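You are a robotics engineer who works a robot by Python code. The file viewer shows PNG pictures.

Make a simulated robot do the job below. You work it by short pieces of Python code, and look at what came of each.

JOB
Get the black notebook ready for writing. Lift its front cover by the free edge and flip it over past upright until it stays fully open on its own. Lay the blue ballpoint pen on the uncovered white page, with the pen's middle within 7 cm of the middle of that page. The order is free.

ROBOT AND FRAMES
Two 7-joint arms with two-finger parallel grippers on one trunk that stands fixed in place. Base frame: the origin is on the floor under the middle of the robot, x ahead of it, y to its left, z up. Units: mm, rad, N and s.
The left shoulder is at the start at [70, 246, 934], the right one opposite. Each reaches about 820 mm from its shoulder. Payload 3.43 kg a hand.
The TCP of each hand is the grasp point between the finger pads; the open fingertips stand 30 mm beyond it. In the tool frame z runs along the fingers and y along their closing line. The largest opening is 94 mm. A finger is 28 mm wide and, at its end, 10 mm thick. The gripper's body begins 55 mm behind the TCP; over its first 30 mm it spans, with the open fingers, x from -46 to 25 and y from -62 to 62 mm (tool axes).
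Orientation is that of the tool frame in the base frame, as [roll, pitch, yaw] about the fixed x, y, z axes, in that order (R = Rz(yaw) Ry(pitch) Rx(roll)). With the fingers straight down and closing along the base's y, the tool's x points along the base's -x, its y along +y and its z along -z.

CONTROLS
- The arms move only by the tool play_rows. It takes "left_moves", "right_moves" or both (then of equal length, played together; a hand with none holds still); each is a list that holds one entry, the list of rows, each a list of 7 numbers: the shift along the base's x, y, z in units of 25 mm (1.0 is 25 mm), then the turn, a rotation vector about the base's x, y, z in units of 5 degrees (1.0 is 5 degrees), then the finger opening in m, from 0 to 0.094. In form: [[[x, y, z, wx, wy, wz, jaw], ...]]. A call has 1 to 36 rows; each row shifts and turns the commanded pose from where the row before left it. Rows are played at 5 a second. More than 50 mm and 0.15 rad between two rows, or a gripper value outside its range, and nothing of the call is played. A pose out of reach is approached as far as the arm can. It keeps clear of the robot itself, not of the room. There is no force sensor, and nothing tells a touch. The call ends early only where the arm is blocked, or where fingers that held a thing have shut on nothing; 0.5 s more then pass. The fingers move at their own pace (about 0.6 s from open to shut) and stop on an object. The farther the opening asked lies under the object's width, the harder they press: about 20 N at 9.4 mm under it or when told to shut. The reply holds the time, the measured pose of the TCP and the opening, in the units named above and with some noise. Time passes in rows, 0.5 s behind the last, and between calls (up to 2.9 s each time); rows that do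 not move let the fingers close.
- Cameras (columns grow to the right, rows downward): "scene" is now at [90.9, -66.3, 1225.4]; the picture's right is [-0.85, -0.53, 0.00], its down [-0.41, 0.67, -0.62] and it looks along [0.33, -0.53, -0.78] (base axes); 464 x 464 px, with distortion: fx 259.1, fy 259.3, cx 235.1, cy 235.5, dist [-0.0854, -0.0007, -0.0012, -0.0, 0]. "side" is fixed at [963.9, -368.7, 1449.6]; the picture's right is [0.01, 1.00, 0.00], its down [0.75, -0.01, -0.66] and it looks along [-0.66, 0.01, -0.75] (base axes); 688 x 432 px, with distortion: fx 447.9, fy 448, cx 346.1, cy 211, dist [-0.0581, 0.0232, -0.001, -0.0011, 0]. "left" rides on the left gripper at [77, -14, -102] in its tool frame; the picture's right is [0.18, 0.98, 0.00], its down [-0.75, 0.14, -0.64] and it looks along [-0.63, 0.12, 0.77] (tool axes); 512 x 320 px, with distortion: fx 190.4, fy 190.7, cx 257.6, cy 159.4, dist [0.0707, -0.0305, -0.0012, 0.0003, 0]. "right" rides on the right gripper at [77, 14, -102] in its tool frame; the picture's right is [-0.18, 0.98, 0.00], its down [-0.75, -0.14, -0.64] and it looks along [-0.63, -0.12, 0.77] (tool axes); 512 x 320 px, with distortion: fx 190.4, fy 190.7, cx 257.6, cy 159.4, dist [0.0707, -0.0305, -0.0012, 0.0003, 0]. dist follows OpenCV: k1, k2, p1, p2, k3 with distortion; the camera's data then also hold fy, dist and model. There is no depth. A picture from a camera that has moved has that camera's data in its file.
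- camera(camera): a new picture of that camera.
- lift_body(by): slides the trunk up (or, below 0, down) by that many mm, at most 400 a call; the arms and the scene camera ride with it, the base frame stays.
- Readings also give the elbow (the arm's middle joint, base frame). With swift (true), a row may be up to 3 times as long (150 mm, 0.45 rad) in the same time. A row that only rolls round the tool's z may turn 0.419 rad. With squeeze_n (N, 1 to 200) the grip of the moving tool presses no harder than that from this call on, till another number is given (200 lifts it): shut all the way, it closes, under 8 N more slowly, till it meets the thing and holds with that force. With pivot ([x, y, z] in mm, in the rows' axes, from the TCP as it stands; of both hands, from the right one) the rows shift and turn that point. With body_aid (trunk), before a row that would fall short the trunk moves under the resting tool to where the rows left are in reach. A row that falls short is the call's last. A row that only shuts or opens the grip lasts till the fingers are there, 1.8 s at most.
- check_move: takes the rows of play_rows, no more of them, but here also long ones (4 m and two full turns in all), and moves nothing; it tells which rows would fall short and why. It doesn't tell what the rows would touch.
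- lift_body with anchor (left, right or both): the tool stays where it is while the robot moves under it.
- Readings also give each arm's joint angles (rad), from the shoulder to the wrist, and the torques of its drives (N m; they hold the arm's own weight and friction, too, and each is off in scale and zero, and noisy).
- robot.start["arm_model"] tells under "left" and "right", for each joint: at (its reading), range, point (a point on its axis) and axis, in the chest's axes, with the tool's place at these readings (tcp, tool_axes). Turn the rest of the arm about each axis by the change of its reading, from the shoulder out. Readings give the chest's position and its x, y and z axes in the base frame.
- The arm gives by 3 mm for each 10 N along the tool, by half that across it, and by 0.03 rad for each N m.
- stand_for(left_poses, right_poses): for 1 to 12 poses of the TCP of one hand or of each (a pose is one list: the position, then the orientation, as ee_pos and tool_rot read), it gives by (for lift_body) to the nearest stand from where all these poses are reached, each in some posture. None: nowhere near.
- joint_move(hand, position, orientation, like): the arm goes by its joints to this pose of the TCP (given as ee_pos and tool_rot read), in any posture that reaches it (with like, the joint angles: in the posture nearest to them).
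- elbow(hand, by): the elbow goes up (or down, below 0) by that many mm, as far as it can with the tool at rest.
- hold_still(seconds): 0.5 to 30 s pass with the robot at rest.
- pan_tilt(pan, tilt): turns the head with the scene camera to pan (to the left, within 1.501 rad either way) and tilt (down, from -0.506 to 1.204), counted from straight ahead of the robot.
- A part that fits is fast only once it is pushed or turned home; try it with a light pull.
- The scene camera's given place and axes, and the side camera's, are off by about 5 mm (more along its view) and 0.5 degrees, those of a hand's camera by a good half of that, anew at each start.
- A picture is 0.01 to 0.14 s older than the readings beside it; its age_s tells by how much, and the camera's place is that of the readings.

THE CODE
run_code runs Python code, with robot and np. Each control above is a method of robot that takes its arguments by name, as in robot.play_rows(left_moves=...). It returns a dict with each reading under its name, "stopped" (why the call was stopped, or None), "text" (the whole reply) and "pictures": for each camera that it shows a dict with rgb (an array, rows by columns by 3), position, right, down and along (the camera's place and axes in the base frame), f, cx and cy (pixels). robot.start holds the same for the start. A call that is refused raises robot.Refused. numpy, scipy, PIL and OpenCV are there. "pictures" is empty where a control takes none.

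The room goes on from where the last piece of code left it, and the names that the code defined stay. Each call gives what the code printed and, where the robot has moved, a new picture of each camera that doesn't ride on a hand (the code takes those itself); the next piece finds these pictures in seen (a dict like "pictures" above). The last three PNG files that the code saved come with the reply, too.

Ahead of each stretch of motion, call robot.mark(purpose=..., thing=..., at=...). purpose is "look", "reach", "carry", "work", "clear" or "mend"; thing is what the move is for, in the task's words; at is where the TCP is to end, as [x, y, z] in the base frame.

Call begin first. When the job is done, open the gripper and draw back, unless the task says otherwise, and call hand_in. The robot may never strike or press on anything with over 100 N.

Request:
begin()

```text
The code runs in /workdir/runs/start0.
clock: 0.0
left_ee_pos: [487.1, -46.9, 1038.7]
left_tool_rot: [-3.14, 0.001, 3.142]
left_opening: 93.8
left_joint angles: [2.618, -0.248, 0.672, 0.899, 0.557, -2.073, 1.382]
left_joint torques: [13.76, 5.02, 0.64, -8.97, 0.08, 0.0, 0.0]
left_elbow: [227.3, 155.2, 1160.8]
right_ee_pos: [313.9, -438.3, 907.6]
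right_tool_rot: [3.141, 0.003, 3.141]
right_opening: 93.7
right_joint angles: [2.96, -0.34, -0.871, 2.155, 0.78, -1.37, -0.641]
right_joint torques: [4.38, -2.37, -2.37, -9.59, -0.02, 0.05, -0.05]
right_elbow: [139.8, -171.7, 1206.7]
trunk travel left (down, up): [-514.0, 326.0]
chest position: [0.3, 0.1, 933.4]
chest axes: [[1.0, 0.0, -0.0001], [0.0, 1.0, 0.0001], [0.0001, -0.0001, 1.0]]
head pan, tilt: [-1.018, 0.902]
at 0 s; pictures: scene, side
```

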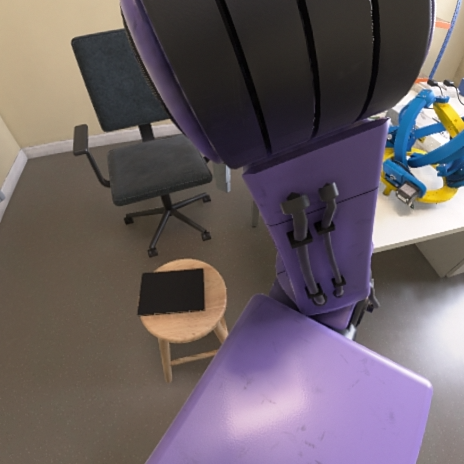

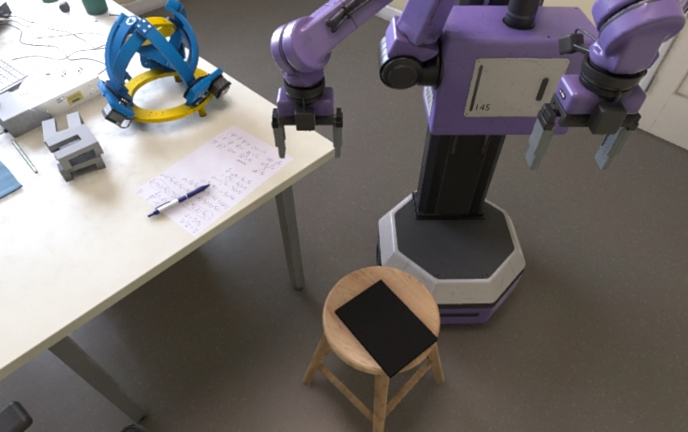

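```python
import numpy as np, cv2
from PIL import Image
print(robot.start.keys())
print(robot.start['arm_model'])
pics={}
for c in ['scene','side','left','right']:
    r=robot.camera(camera=c)
    p=r['pictures'][c]; pics[c]=p
    print(c,{k:v for k,v in p.items() if k!='rgb'})
def save(img,name,s=2,box=None):
    if box is not None:
        img=img[box[1]:box[3],box[0]:box[2]]
    Image.fromarray(cv2.resize(np.ascontiguousarray(img),None,fx=s,fy=s,interpolation=cv2.INTER_CUBIC)).save(name)
save(pics['side']['rgb'],'a.png',6,(300,250,460,400))
save(pics['left']['rgb'],'b.png',2)
save(pics['right']['rgb'],'c.png',2)
```

```text
dict_keys(['stopped', 'text', 'clock', 'left_ee_pos', 'left_tool_rot', 'left_opening', 'left_joint angles', 'left_joint torques', 'left_elbow', 'right_ee_pos', 'right_tool_rot', 'right_opening', 'right_joint angles', 'right_joint torques', 'right_elbow', 'trunk travel left (down, up)', 'chest position', 'chest axes', 'head pan, tilt', 'pictures', 'arm_model'])
{'left': {'at': [2.61817, -0.24801, 0.6716, 0.89902, 0.55606, -2.07363, 1.3823], 'range': [[-1.15192, 2.96706], [-0.40143, 2.56563], [-2.56563, 2.56563], [0.03491, 2.51327], [-2.86234, 2.86234], [-2.86234, 2.86234], [-3.00197, 3.00197]], 'point': [[69.9, 177.2, 0.1], [69.9, 246.4, 0.0], [112.0, 225.1, 73.0], [228.0, 157.4, 227.6], [310.8, 96.0, 268.9], [486.5, -46.1, 294.5], [486.6, -46.2, 239.5]], 'axis': [[0.0, -1.0, 0.0001], [-0.8662, 0.0001, 0.4997], [-0.4844, 0.2454, -0.8397], [0.635, 0.7589, -0.1445], [-0.7725, 0.6249, -0.1128], [-0.8513, -0.1618, 0.4992], [-0.0013, 0.0009, 1.0]], 'slides': [False, False, False, False, False, False, False], 'tcp': [486.8, -46.3, 104.5], 'tool_axes': [[-1.0, 0.0001, -0.0013], [0.0001, 1.0, -0.0009], [0.0013, -0.0009, -1.0]]}, 'right': {'at': [2.96008, -0.33964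, -0.87057, 2.15496, 0.77929, -1.37008, -0.64019], 'range': [[-1.15192, 2.96706], [-0.40143, 2.56563], [-2.56563, 2.56563], [0.03491, 2.51327], [-2.86234, 2.86234], [-2.86234, 2.86234], [-3.00197, 3.00197]], 'point': [[69.9, -176.9, 0.1], [69.9, -246.2, 0.1], [84.7, -217.2, 80.7], [139.3, -171.0, 272.6], [205.3, -258.6, 255.0], [312.9, -437.2, 164.2], [313.0, -437.2, 109.2]], 'axis': [[0.0, -1.0, 0.0001], [0.9836, 0.0, -0.1804], [0.1701, 0.3333, 0.9274], [0.7134, 0.6075, -0.3492], [0.4732, -0.7852, -0.3993], [-0.5173, -0.6942, -0.5005], [0.0007, 0.0, -1.0]], 'slides': [False, False, False, False, False, False, False], 'tcp': [313.1, -437.2, -25.8], 'tool_axes': [[-1.0, 0.0006, -0.0007], [0.0006, 1.0, 0.0], [0.0007, 0.0, -1.0]]}}
scene {'position': array([  90.9,  -66.3, 1225.4]), 'right': array([-0.8506, -0.5258,  0.    ]), 'down': array([-0.4125,  0.6672, -0.6202]), 'along': array([ 0.3261, -0.5276, -0.7844]), 'f': 259.1, 'cx': 235.1, 'cy': 235.5, 'fy': 259.3, 'dist': array([-0.0854, -0.0007, -0.0012, -0.    ,  0.    ]), 'model': 'radial', 'age_s': 0.081}
side {'position': array([ 963.9, -368.7, 1449.6]), 'right': array([0.0113, 0.9999, 0.    ]), 'down': array([ 0.7489, -0.0085, -0.6626]), 'along': array([-0.6625,  0.0075, -0.749 ]), 'f': 447.9, 'cx': 346.1, 'cy': 211.0, 'fy': 448.0, 'dist': array([-0.0581,  0.0232, -0.001 , -0.0011,  0.    ]), 'model': 'radial', 'age_s': 0.099}
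left {'position': array([ 409.8,  -61.6, 1139. ]), 'right': array([-1.828e-01,  9.831e-01,  2.000e-04]), 'down': array([0.7527, 0.1399, 0.6433]), 'along': array([ 0.6324,  0.1177, -0.7656]), 'f': 190.4, 'cx': 257.6, 'cy': 159.4, 'fy': 190.7, 'dist': array([ 0.0707, -0.0305, -0.0012,  0.0003,  0.    ]), 'model': 'radial', 'age_s': 0.089}
right {'position': array([ 236.3, -423. , 1009.4]), 'right': array([ 1.844e-01,  9.829e-01, -8.000e-04]), 'down': array([ 0.7538, -0.1408,  0.6419]), 'along': array([ 0.6308, -0.1189, -0.7668]), 'f': 190.4, 'cx': 257.6, 'cy': 159.4, 'fy': 190.7, 'dist': array([ 0.0707, -0.0305, -0.0012,  0.0003,  0.    ]), 'model': 'radial', 'age_s': 0.097}
at 0 s; pictures: a.png, b.png, c.png
```

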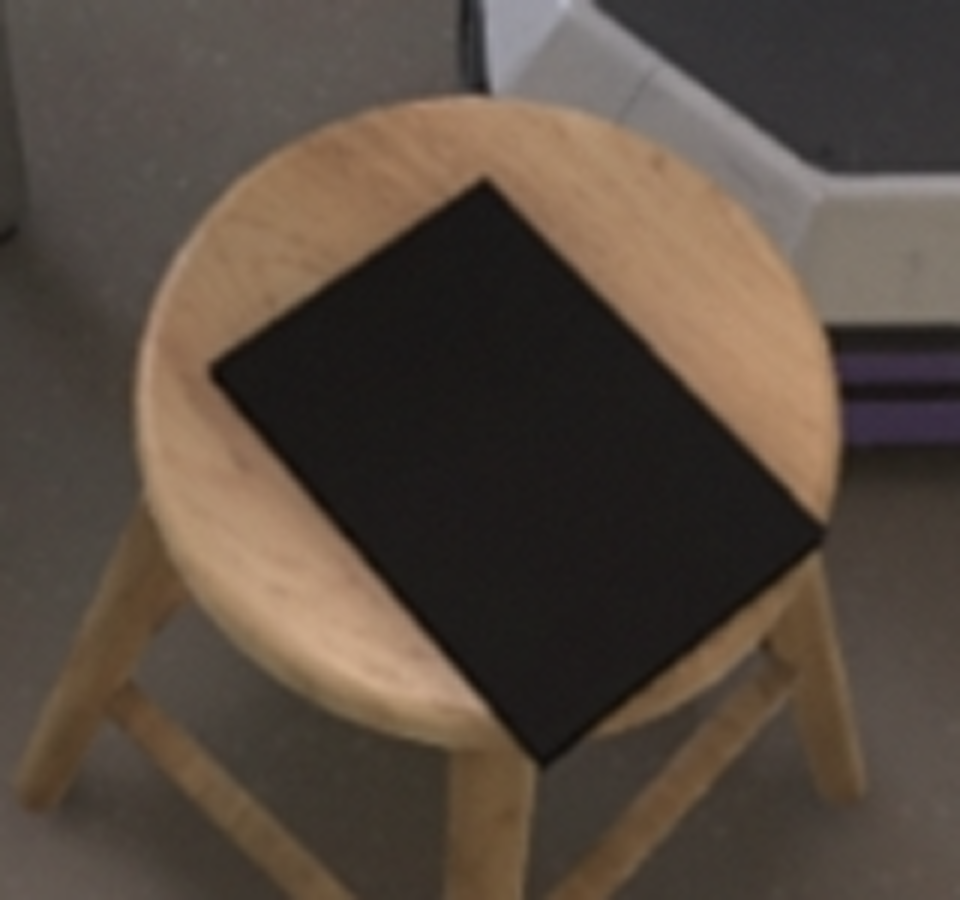

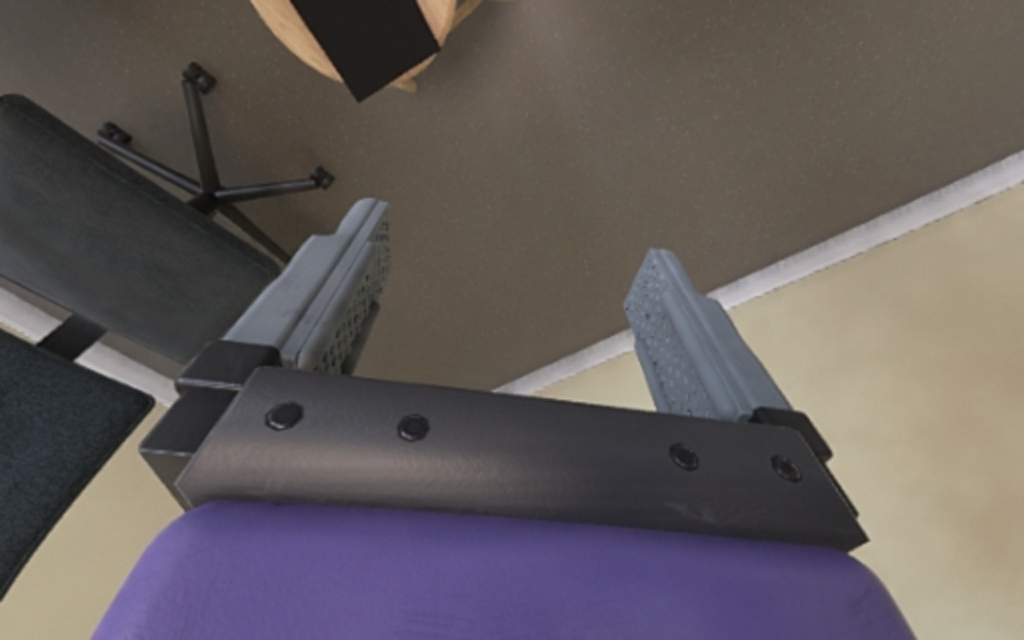

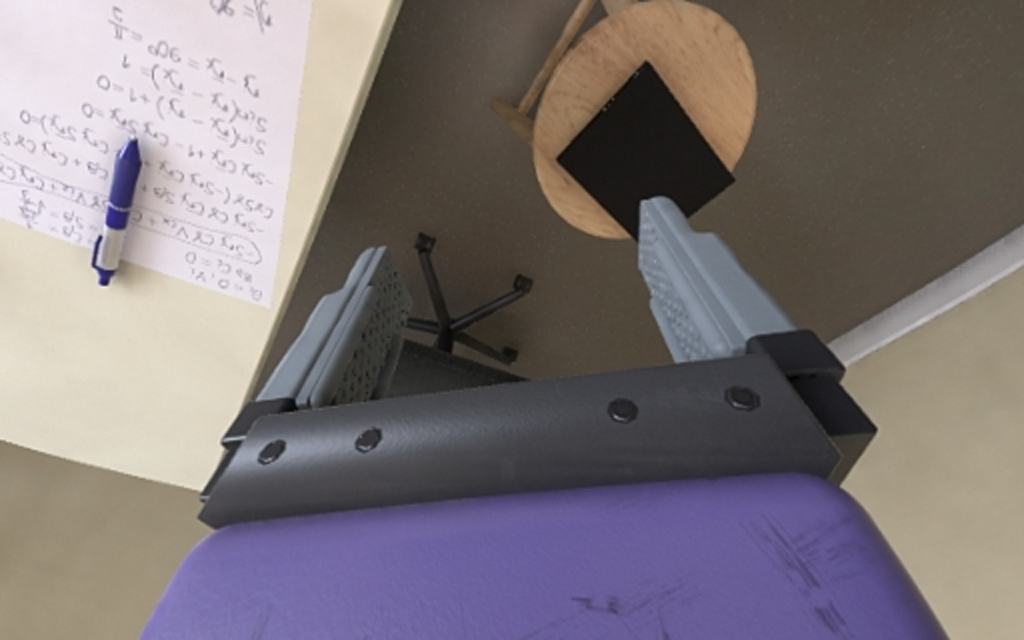

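```python
def ray(p,uv):
    K=np.array([[p['f'],0,p['cx']],[0,p['fy'],p['cy']],[0,0,1]])
    n=cv2.undistortPoints(np.array([[uv]],float),K,np.array(p['dist'],float))[0,0]
    d=n[0]*np.array(p['right'])+n[1]*np.array(p['down'])+np.array(p['along'])
    return np.array(p['position'],float),d/np.linalg.norm(d)
def onz(p,uv,z):
    o,d=ray(p,uv); return o+d*(z-o[2])/d[2]
def tri(obs):
    A=np.zeros((3,3));b=np.zeros(3);rs=[]
    for p,uv in obs:
        o,d=ray(p,uv);M=np.eye(3)-np.outer(d,d);A+=M;b+=M@o;rs.append((o,M))
    x=np.linalg.solve(A,b)
    return x,[round(float(np.linalg.norm(M@(x-o))),1) for o,M in rs]
def proj(p,X):
    X=np.atleast_2d(np.array(X,float))-np.array(p['position'])
    c=np.stack([X@p['right'],X@p['down'],X@p['along']],1)
    K=np.array([[p['f'],0,p['cx']],[0,p['fy'],p['cy']],[0,0,1]])
    return cv2.projectPoints(c,np.zeros(3),np.zeros(3),K,np.array(p['dist'],float))[0][:,0]
def gam(img,g=0.5):
    return (255*(img/255.)**g).clip(0,255).astype(np.uint8)
def avg(c,n=6):
    ps=[robot.camera(camera=c)['pictures'][c] for i in range(n)]
    p=dict(ps[-1]); p['rgb']=np.mean([q['rgb'].astype(float) for q in ps],0).round().astype(np.uint8)
    for k in ['position','right','down','along']:
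        p[k]=np.mean([q[k] for q in ps],0)
    return p
P0={c:avg(c) for c in ['scene','side','left','right']}
save(gam(P0['scene']['rgb']),'a.png',8,(125,245,240,355))
save(gam(P0['right']['rgb']),'b.png',8,(260,0,390,130))
save(gam(P0['side']['rgb']),'c.png',8,(320,265,450,385))
```

```text
at 0 s; pictures: a.png, b.png, c.png
```

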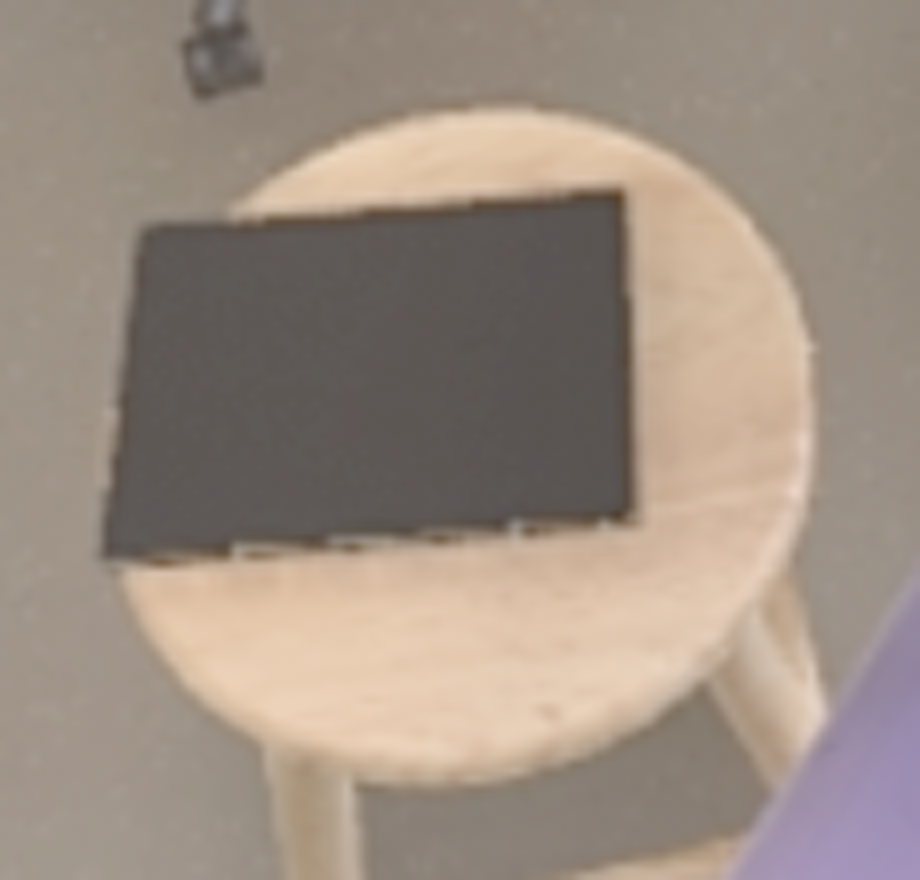

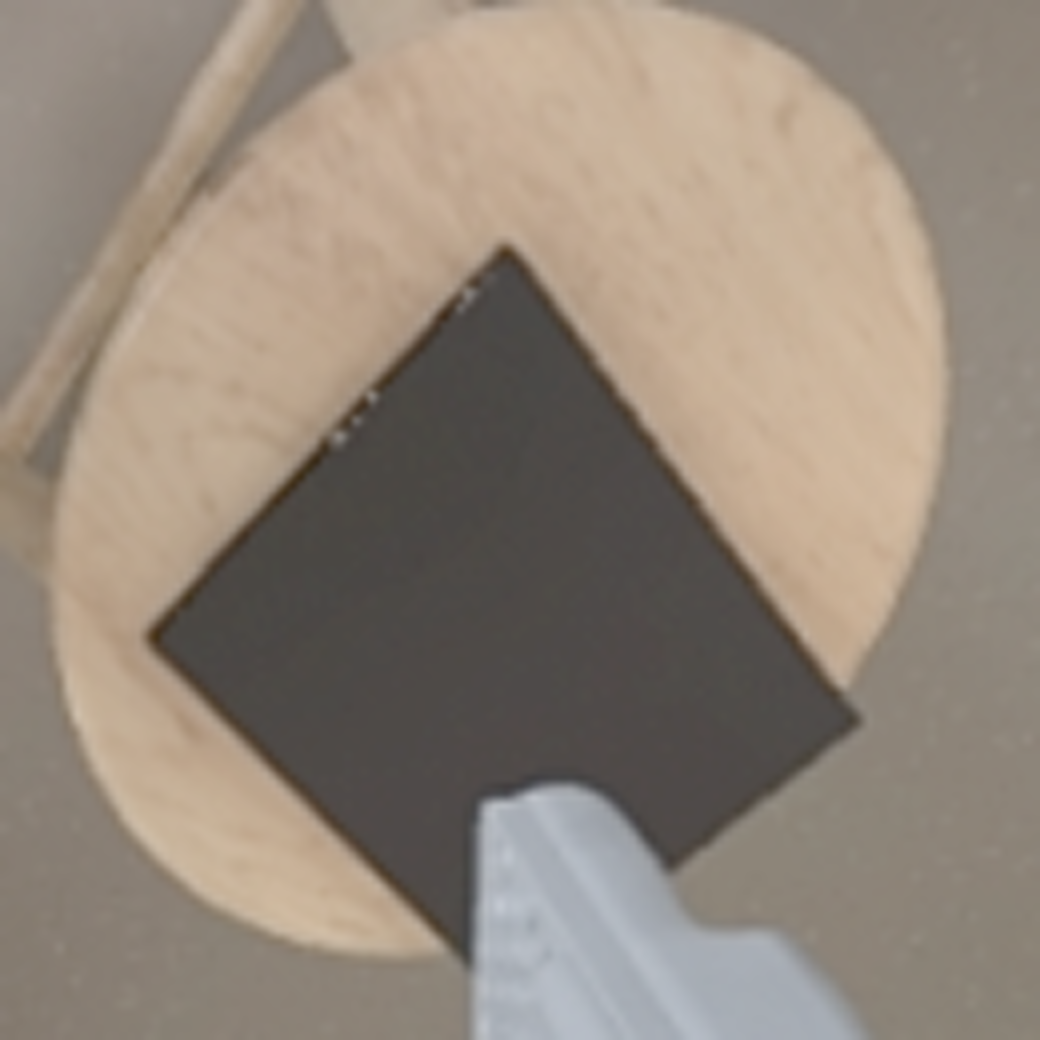

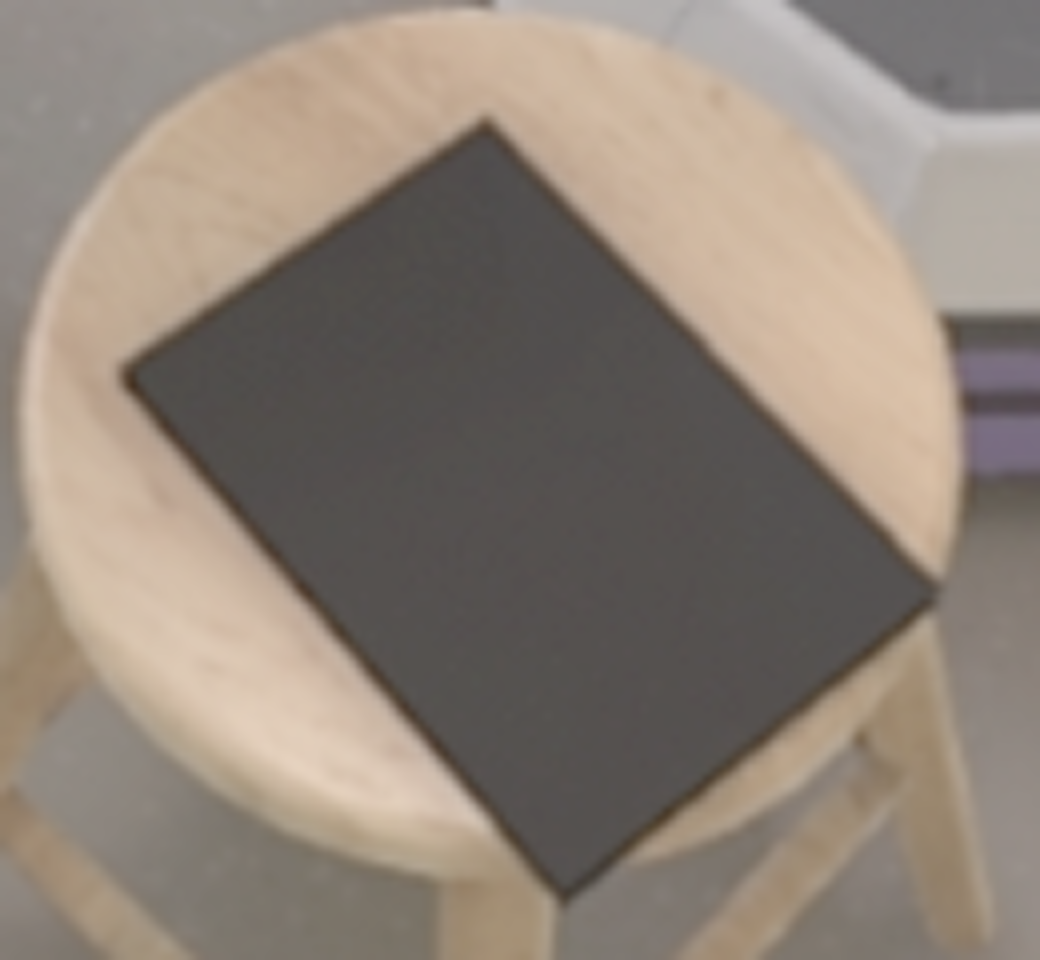

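```python
def uv(x,y,box,s): return (box[0]+(x+.5)/s-.5, box[1]+(y+.5)/s-.5)
sd=lambda x,y:(P0['side'],uv(x,y,(320,265),8))
rt=lambda x,y:(P0['right'],uv(x,y,(260,0),8))
sc=lambda x,y:(P0['scene'],uv(x,y,(125,245),8))
lf=lambda x,y:(P0['left'],uv(x,y,(0,0),2))
np.set_printoptions(precision=1,suppress=True)
A=tri([sd(486,118),rt(506,244),sc(636,520)]);B=tri([sd(120,372),rt(146,637),sc(624,190)])
C=tri([sd(566,903),sc(143,228),lf(359,102)]);D=tri([sd(942,592),rt(862,719),sc(104,554),lf(440,48)])
for q in (A,B,C,D):print(q)
print([np.linalg.norm(a[0]-b[0]) for a,b in [(A,B),(B,C),(C,D),(D,A)]])
save(P0['side']['rgb'],'a.png',10,(135,170,225,230))
save(P0['right']['rgb'],'b.png',8,(20,55,100,155))
save(gam(P0['left']['rgb']),'c.png',8,(120,0,250,70))
```

```text
(array([ 330.9, -279.5,  465.4]), [6.5, 7.4, 4.5])
(array([ 420.2, -396.1,  465.4]), [5.3, 7.5, 5.6])
(array([ 586.1, -270.7,  468. ]), [5.5, 2.3, 4.4])
(array([ 495.3, -155.1,  464.9]), [7.3, 5.1, 6.0, 2.9])
[np.float64(146.91808612186867), np.float64(208.0085407732907), np.float64(147.05353536829716), np.float64(206.14167644022874)]
at 0 s; pictures: a.png, b.png, c.png
```

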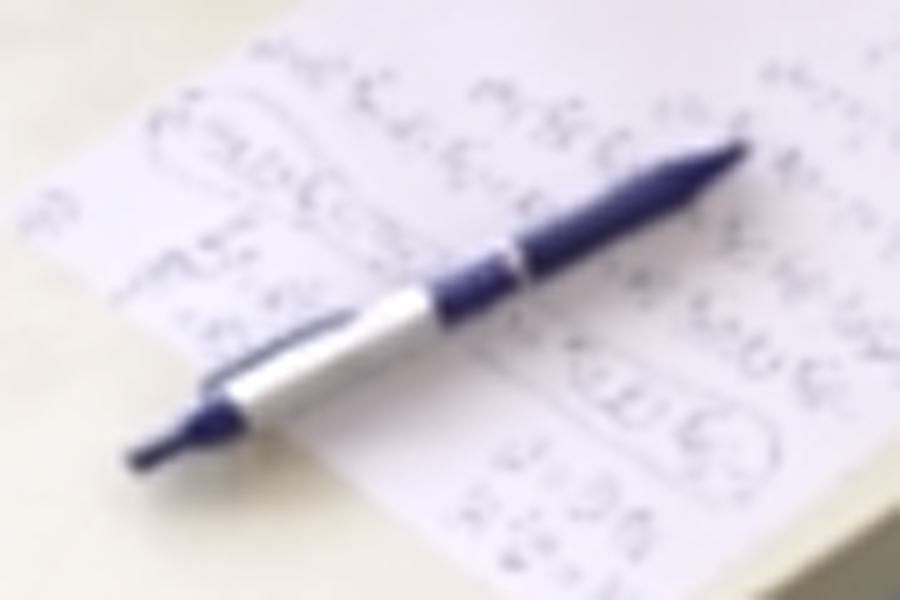

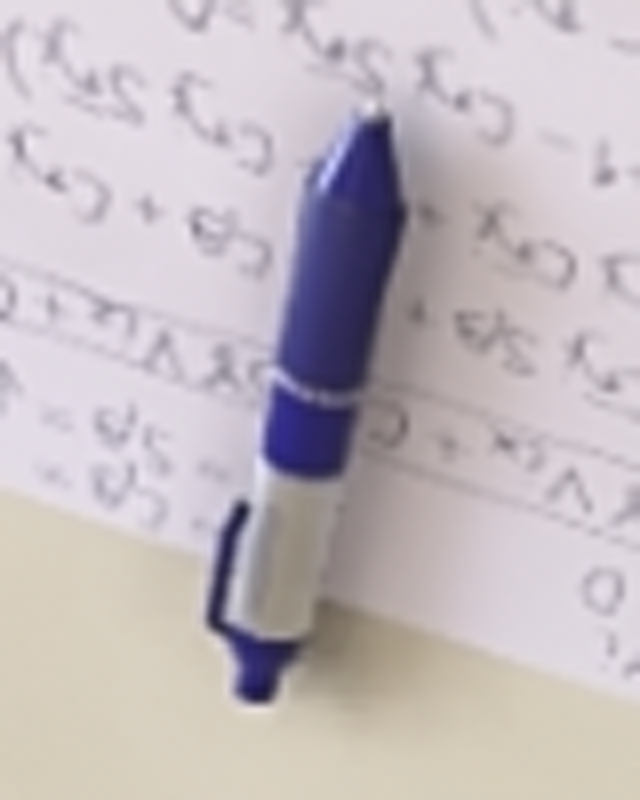

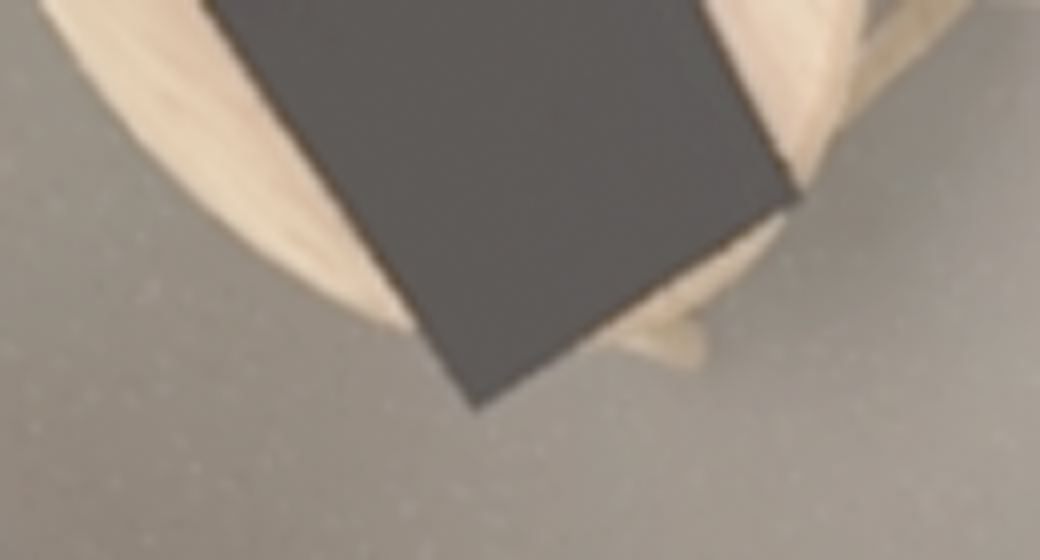

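```python
s2=lambda x,y:(P0['side'],uv(x,y,(135,170),10))
r2=lambda x,y:(P0['right'],uv(x,y,(20,55),8))
print('tip',tri([s2(748,148),r2(374,113)]))
print('ring',tri([s2(513,262),r2(318,388)]))
print('wb',tri([s2(435,305),r2(302,465)]))
print('wb2',tri([s2(235,408),r2(270,630)]))
print('end',tri([s2(130,462),r2(255,692)]))
S=P0['side'];Rr=P0['right']
print('paper corner',tri([(S,(195,236)),(Rr,(134.5,153.5))]))
for z in (740,750,760):
    print(z,[onz(S,q,z) for q in [(334,146),(0,368),(200,58)]],[onz(Rr,q,z) for q in [(196,0),(125,195)]])
for z in (450,):
    pts=np.array([onz(*sd(x,y),z) for x,y in [(20,400),(100,180),(250,60),(470,8),(700,65),(870,210),(960,420)]])
    M=np.c_[2*pts[:,:2],np.ones(len(pts))];s=np.linalg.lstsq(M,(pts[:,:2]**2).sum(1),rcond=None)[0];print(s[:2],np.sqrt(s[2]+s[0]**2+s[1]**2))
save(P0['side']['rgb'],'a.png',2)
save(P0['side']['rgb'],'b.png',8,(255,60,365,170))
save(P0['side']['rgb'],'c.png',7,(515,50,655,180))
```

```text
tip (array([ 263.5, -664.1,  752.3]), [2.0, 2.0])
ring (array([ 299.5, -707.4,  753.9]), [1.6, 1.6])
wb (array([ 311.4, -721.9,  753.6]), [1.8, 1.8])
wb2 (array([ 339.9, -757.5,  752.6]), [1.5, 1.5])
end (array([ 352.8, -776.8,  749.9]), [1.0, 1.0])
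paper corner (array([ 402.3, -668.9,  744.1]), [2.1, 2.1])
740 [array([ 125.2, -388.6,  740. ]), array([ 676.6, -936.4,  740. ]), array([-296.7, -803.6,  740. ])] [array([ 229.3, -488.6,  740. ]), array([ 503.2, -759.8,  740. ])]
750 [array([ 137. , -388.3,  750. ]), array([ 680.6, -928.4,  750. ]), array([-278.9, -797.5,  750. ])] [array([ 229.5, -486.1,  750. ]), array([ 493.3, -747.3,  750. ])]
760 [array([ 148.9, -388. ,  760. ]), array([ 684.7, -920.4,  760. ]), array([-261.2, -791.3,  760. ])] [array([ 229.8, -483.7,  760. ]), array([ 483.4, -734.8,  760. ])]
[ 423.2 -277.1] 145.27850005966505
at 0 s; pictures: a.png, b.png, c.png
```

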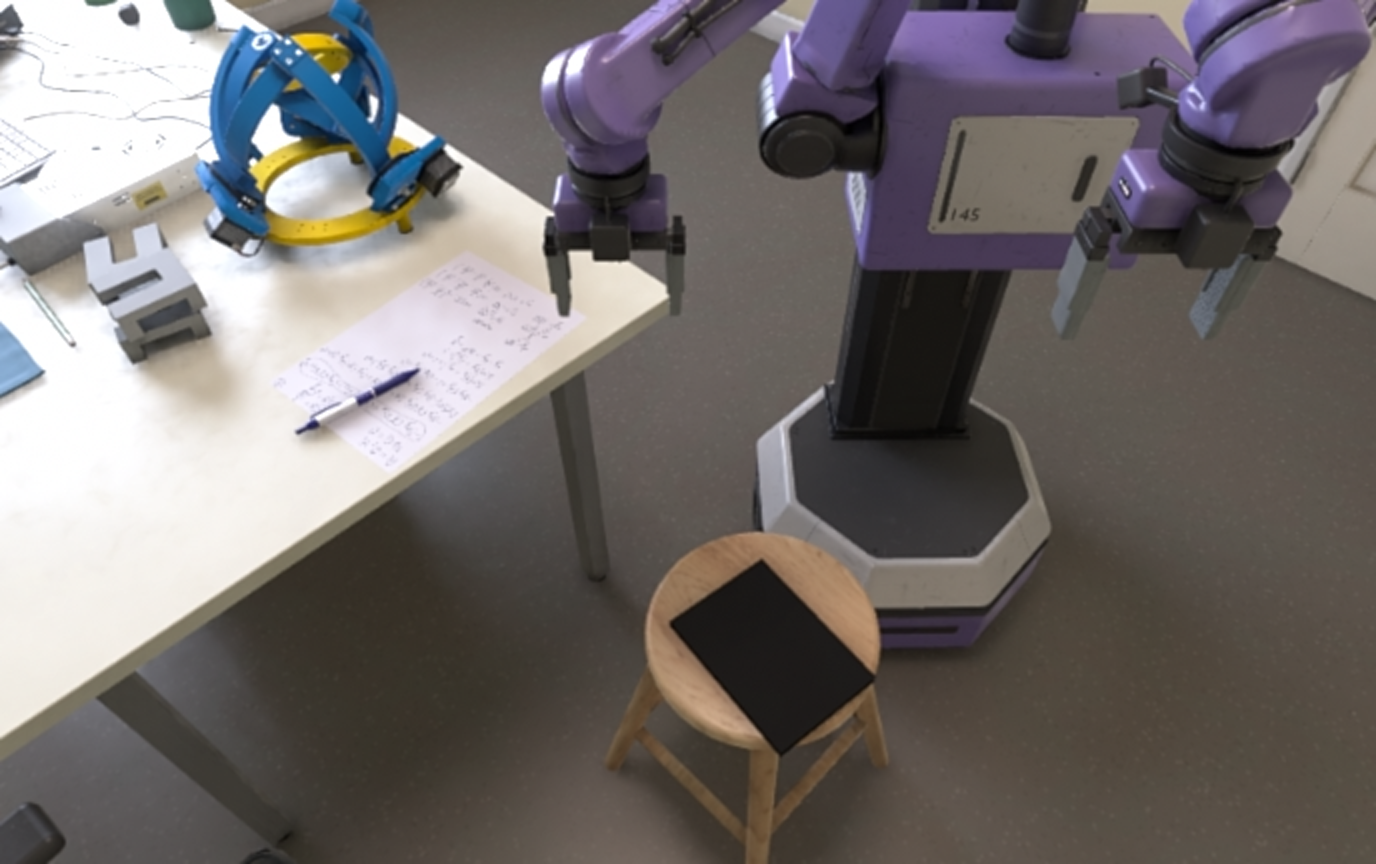

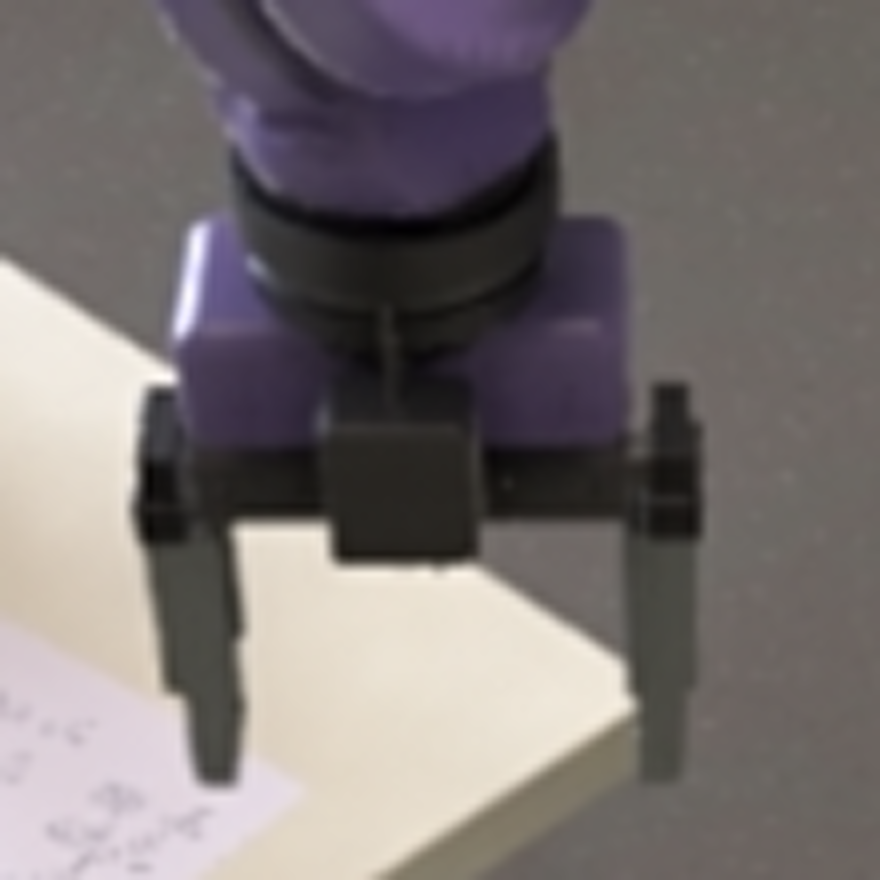

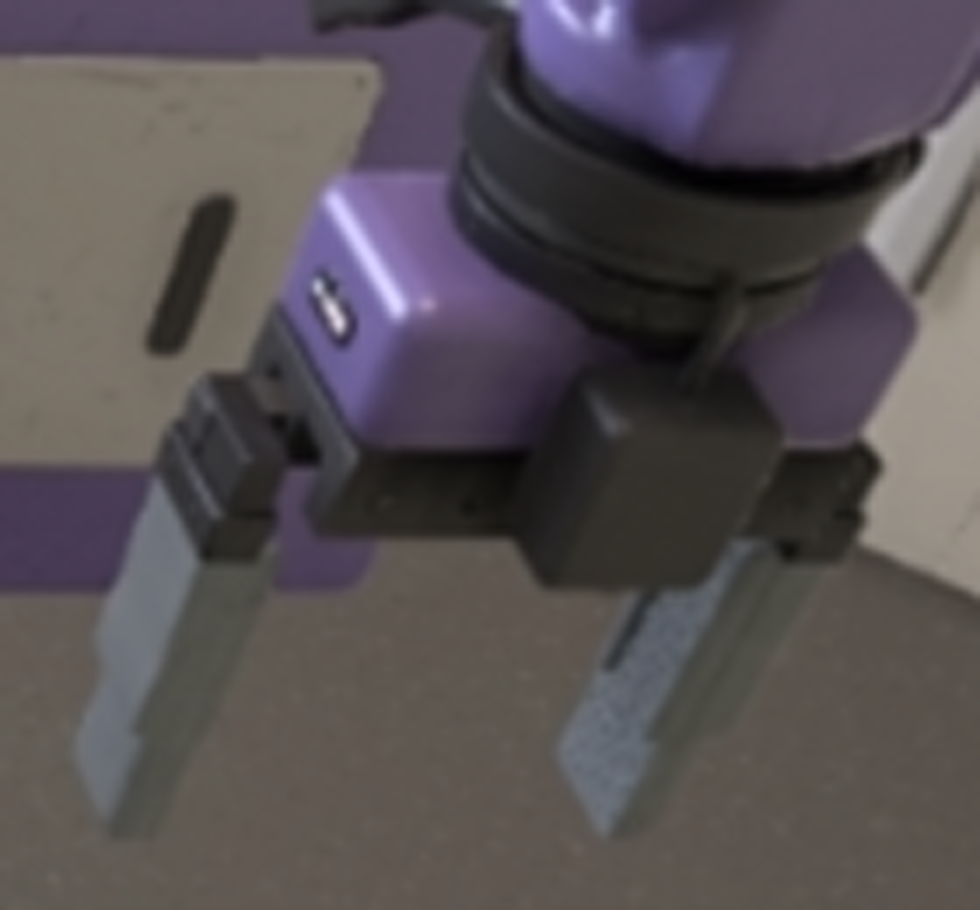

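```python
from scipy.spatial.transform import Rotation as Rot, Slerp
from scipy.interpolate import CubicSpline, PchipInterpolator
Z=np.array([0,0,1.])
F=(A[0]+D[0])/2; F[2]=465
v=(D[0]-A[0]+C[0]-B[0]); v[2]=0; v/=np.linalg.norm(v); u=np.cross(v,Z)
print(F,u*1000,v*1000)
def Rth(th):
    t=np.radians(th); z=u*np.cos(t)-Z*np.sin(t); x=-v; return Rot.from_matrix(np.c_[x,np.cross(z,x),z])
def pose(r,h='right'): return np.array(r[h+'_ee_pos'],float),Rot.from_euler('xyz',r[h+'_tool_rot'])
def rows_from(cur,poses):
    p,R=cur;rows=[]
    for q,Q,j in poses:
        rows.append([*((q-p)/25),*(np.degrees((Q*R.inv()).as_rotvec())/5),j/1000]); p,R=q,Q
    return [[float(x) for x in r] for r in rows]
cur=pose(robot.start)
def tcp_from_tip(tip,th,op):
    R=Rth(th); return tip-R.apply([0,op/2,30])
H=F+148*u
ps=[(tcp_from_tip(F-40*u+150*Z,60,40),Rth(60),40),(tcp_from_tip(F-25*u+20*Z,45,40),Rth(45),40),(tcp_from_tip(F-5*Z,45,40),Rth(45),40)]
for ph,th in [(45,45),(70,70),(90,90),(105,105),(115,115),(135,110),(155,100)]:
    e=H+133*(-u*np.cos(np.radians(ph))+Z*np.sin(np.radians(ph)))
    ps.append((tcp_from_tip(e,th,0),Rth(th),40))
r=robot.check_move(right_moves=[rows_from(cur,ps)]);print(r['text'])
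print(robot.stand_for(right_poses=[[*map(float,p),*map(float,R.as_euler('xyz'))] for p,R,j in ps])['text'])
for p,R,j in ps: print(p,np.linalg.norm(p-R.apply([0,0,190])-[70,-246,934]))
```

```text
[ 413.1 -217.3  465. ] [ 603.1 -797.7    0. ] [797.7 603.1   0. ]
right hand would fall short: row 1, 2, 3, 4, 5 (row 1: the arm would meet the robot's body; short by 364.0 mm and 0.82 rad; another posture of the arm reaches the last pose; with body_aid the robot looks for a place from which the rows are in reach)
by: -100.0
[ 390.3 -187.2  651. ] 318.3287841034778
[ 393.7 -191.7  520.4] 403.70664240857747
[ 408.8 -211.6  495.4] 423.1685472916976
[ 432.8 -243.4  580.3] 373.6077607040089
[ 468.7 -290.9  618.2] 384.88716223302936
[ 502.3 -335.3  628. ] 456.43297209751995
[ 527.8 -369.   622.4] 529.409712963273
[ 543.9 -390.3  612.7] 581.7265072906039
[ 565.2 -418.5  587.2] 603.5178487628177
[ 578.1 -435.6  550.8] 603.2743963345397
at 0 s; pictures: scene, side
```

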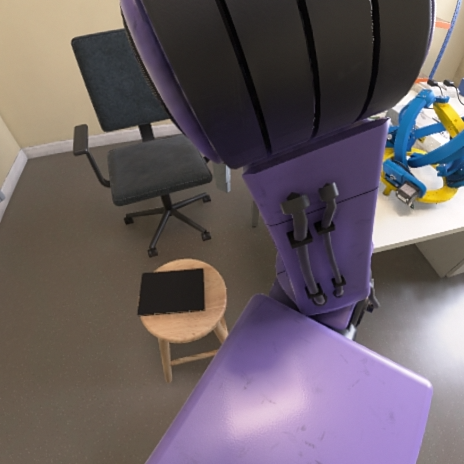

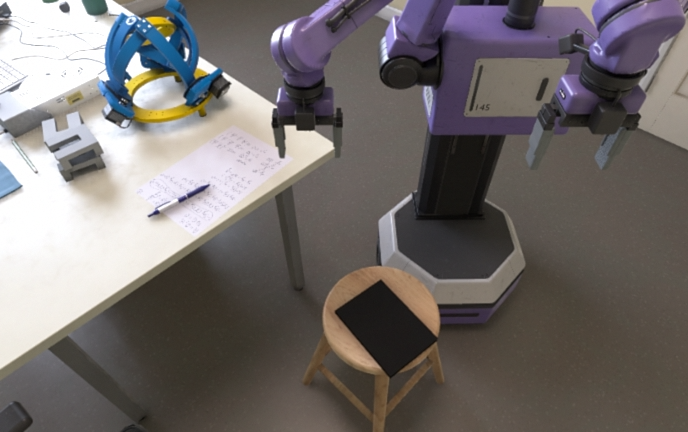

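```python
AM=robot.start['arm_model']
def fk(h,q):
    m=AM[h];R=np.eye(3);t=np.zeros(3);pts=[]
    for i in range(7):
        p=np.array(m['point'][i]);a=np.array(m['axis'][i]);a=a/np.linalg.norm(a)
        pts.append(R@p+t)
        Ri=Rot.from_rotvec(a*(q[i]-m['at'][i])).as_matrix()
        t=t+R@(p-Ri@p);R=R@Ri
    return R@np.array(m['tcp'])+t, R@np.array(m['tool_axes']).T, np.array(pts)
def sl(R0,R1,s): return Rot.from_rotvec((R1*R0.inv()).as_rotvec()*s)*R0
for via in [(420,-380,800),(460,-350,780),(480,-380,720),(440,-330,700),(520,-330,760)]:
    pp=[(np.array(via,float),sl(cur[1],Rth(60),0.4),70)]+ps
    r=robot.check_move(right_moves=[rows_from(cur,pp)]);print(via,r['text'])
curL=pose(robot.start,'left')
r=robot.check_move(left_moves=[rows_from(curL,ps)]);print(r['text'])
```

```text
(420, -380, 800) right hand would fall short: row 2 (row 2: the arm would meet the robot's body; short by 99.0 mm and 0.209 rad; another posture of the arm reaches the last pose; with body_aid the robot looks for a place from which the rows are in reach)
(460, -350, 780) every row is in reach
(480, -380, 720) every row is in reach
(440, -330, 700) every row is in reach
(520, -330, 760) every row is in reach
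left hand would fall short: row 5, 6, 7, 8, 9, 10 (row 5: joint 2 at its end (1 is at the shoulder); short by 23.0 mm and 0.14 rad; no clear posture reaches the last pose from here; with body_aid the robot looks for a place from which the rows are in reach)
at 0 s; pictures: scene, side
```

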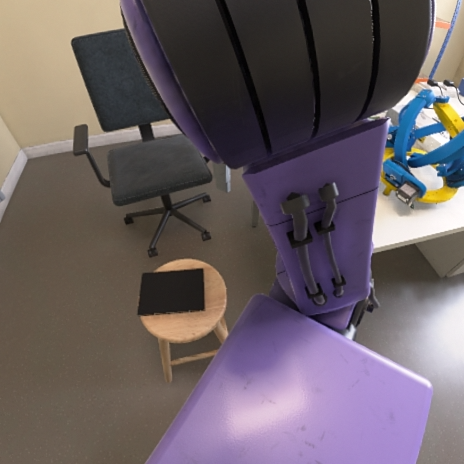

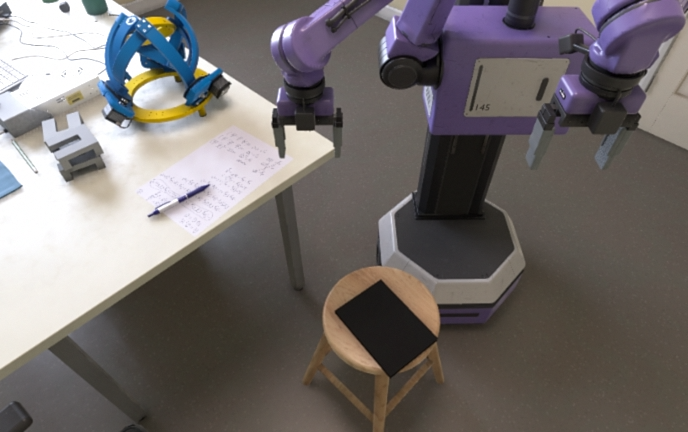

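```python
from scipy.spatial.transform import RotationSpline
def path(keys,vmax=35,wmax=6.5,nmin=3,ramp=0.3):
    # keys: (pos,Rot,jaw); smooth, eased
    P=np.array([k[0] for k in keys],float);Rs=Rot.concatenate([k[1] for k in keys]);J=np.array([k[2] for k in keys],float)
    d=[max(np.linalg.norm(P[i+1]-P[i])/vmax,np.degrees((Rs[i+1]*Rs[i].inv()).magnitude())/wmax,1e-3) for i in range(len(P)-1)]
    t=np.r_[0,np.cumsum(d)]
    cs=CubicSpline(t,P,bc_type='natural');rs=Slerp(t,Rs)
    n=max(nmin,int(np.ceil(t[-1]/(1-ramp))))
    x=np.linspace(0,1,1001);vel=np.minimum(1,np.minimum(x,1-x)/ramp+0.02);s=np.r_[0,np.cumsum((vel[1:]+vel[:-1])/2)];s/=s[-1]
    ts=np.minimum(np.interp(np.arange(1,n+1)/n,x,s)*t[-1],t[-1])
    return [(cs(a),rs(a),float(np.interp(a,t,J))) for a in ts]
OP=50
k1=(tcp_from_tip(F-30*u-10*v+85*Z,55,OP),Rth(55),OP)
pp=path([(*cur,93.7),(np.array([450,-345,770.]),sl(cur[1],Rth(55),0.4),75),k1])
print(len(pp));
for p,R,j in pp: print(p,j)
r=robot.check_move(right_moves=[rows_from(cur,pp+ps[1:])]);print(r['text'])
```

```text
19
[ 316.9 -436.9  905.4] 93.38560342393227
[ 325.  -433.1  899.6] 92.55922041919105
[ 337.8 -427.   890.1] 91.22083152933872
[ 355.3 -418.5  877.1] 89.3704075697188
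[ 376.7 -407.5  860.2] 87.0079971814254
[ 400.3 -394.   839.8] 84.17745517493297
[ 421.2 -379.3  818.3] 81.25898952667744
[ 437.8 -363.9  796.2] 78.34052387842192
[ 448.9 -347.5  773.4] 75.42205823016639
[ 453.8 -329.9  749.7] 71.99580550573825
[ 452.8 -311.2  725.3] 68.48370312667528
[ 447.  -291.6  700.2] 64.97160074761233
[ 437.2 -271.3  674.6] 61.459498368549376
[ 424.7 -251.   649.4] 58.05320392715964
[ 412.8 -233.9  628.1] 55.21026241437954
[ 402.8 -220.3  611.4] 52.98344902195846
[ 395.4 -210.4  599.3] 51.37282228493606
[ 390.7 -204.3  591.8] 50.3783470822885
[ 389.  -202.   588.9] 50.0
every row is in reach
at 0 s; pictures: scene, side
```

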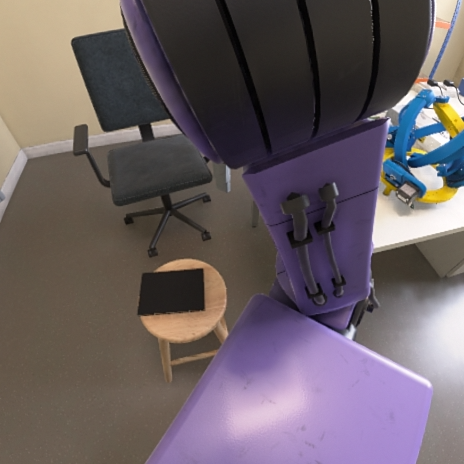

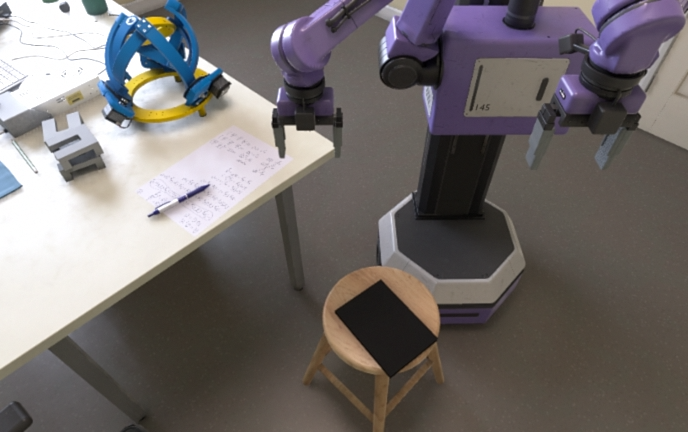

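```python
cmd=[cur[0].copy(),cur[1]]
def play(pp,**kw):
    global last
    r=robot.play_rows(right_moves=[rows_from(cmd,pp)],**kw)
    cmd[0],cmd[1]=np.array(pp[-1][0]),pp[-1][1]
    p,R=pose(r);last=r
    print('stopped:',r['stopped'],'t',r['clock'],'pos',p,'err',p-cmd[0],'roterr',np.degrees((R*cmd[1].inv()).as_rotvec()),'open',r['right_opening'])
    print(' q',r['right_joint angles'],'tq',r['right_joint torques'],'elbow',r['right_elbow'],'chest',r['chest position'])
    return r
robot.mark(purpose='reach',thing="free edge of the black notebook's front cover",at=[float(x) for x in tcp_from_tip(F-10*v-5*Z,45,OP)])
r=play(pp)
print(r['text'])
P1={c:avg(c) for c in ['right','side','left']}
save(gam(P1['right']['rgb'],0.7),'a.png',3)
```

```text
stopped: None t 6.1 pos [ 390.5 -200.6  589.2] err [1.5 1.4 0.3] roterr [-0.1 -0.  -0.2] open 52.1
 q [2.169, -0.15, 0.37, 2.182, -1.559, -0.963, 1.738] tq [8.05, 0.6, 2.03, -1.36, -0.06, -0.47, -0.06] elbow [320.2, -193.2, 1073.3] chest [0.4, -0.0, 933.2]
clock: 6.1
left_ee_pos: [487.4, -47.0, 1038.6]
left_tool_rot: [-3.14, 0.001, 3.142]
left_opening: 93.8
left_joint angles: [2.618, -0.248, 0.672, 0.897, 0.557, -2.075, 1.382]
left_joint torques: [13.53, 4.99, 0.82, -9.47, 0.15, -0.1, 0.05]
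left_elbow: [227.3, 155.2, 1160.8]
right_ee_pos: [390.5, -200.6, 589.2]
right_tool_rot: [-2.529, -0.001, -2.498]
right_opening: 52.1
right_joint angles: [2.169, -0.15, 0.37, 2.182, -1.559, -0.963, 1.738]
right_joint torques: [8.05, 0.6, 2.03, -1.36, -0.06, -0.47, -0.06]
right_elbow: [320.2, -193.2, 1073.3]
right joints allow a turn about the tool's z of: [1.222, -4.712]
trunk travel left (down, up): [-514.0, 326.0]
chest position: [0.4, -0.0, 933.2]
chest axes: [[1.0, 0.0, -0.0002], [0.0, 1.0, 0.0002], [0.0002, -0.0002, 1.0]]
head pan, tilt: [-1.018, 0.902]
at 6 s; pictures: scene, side, a.png
```

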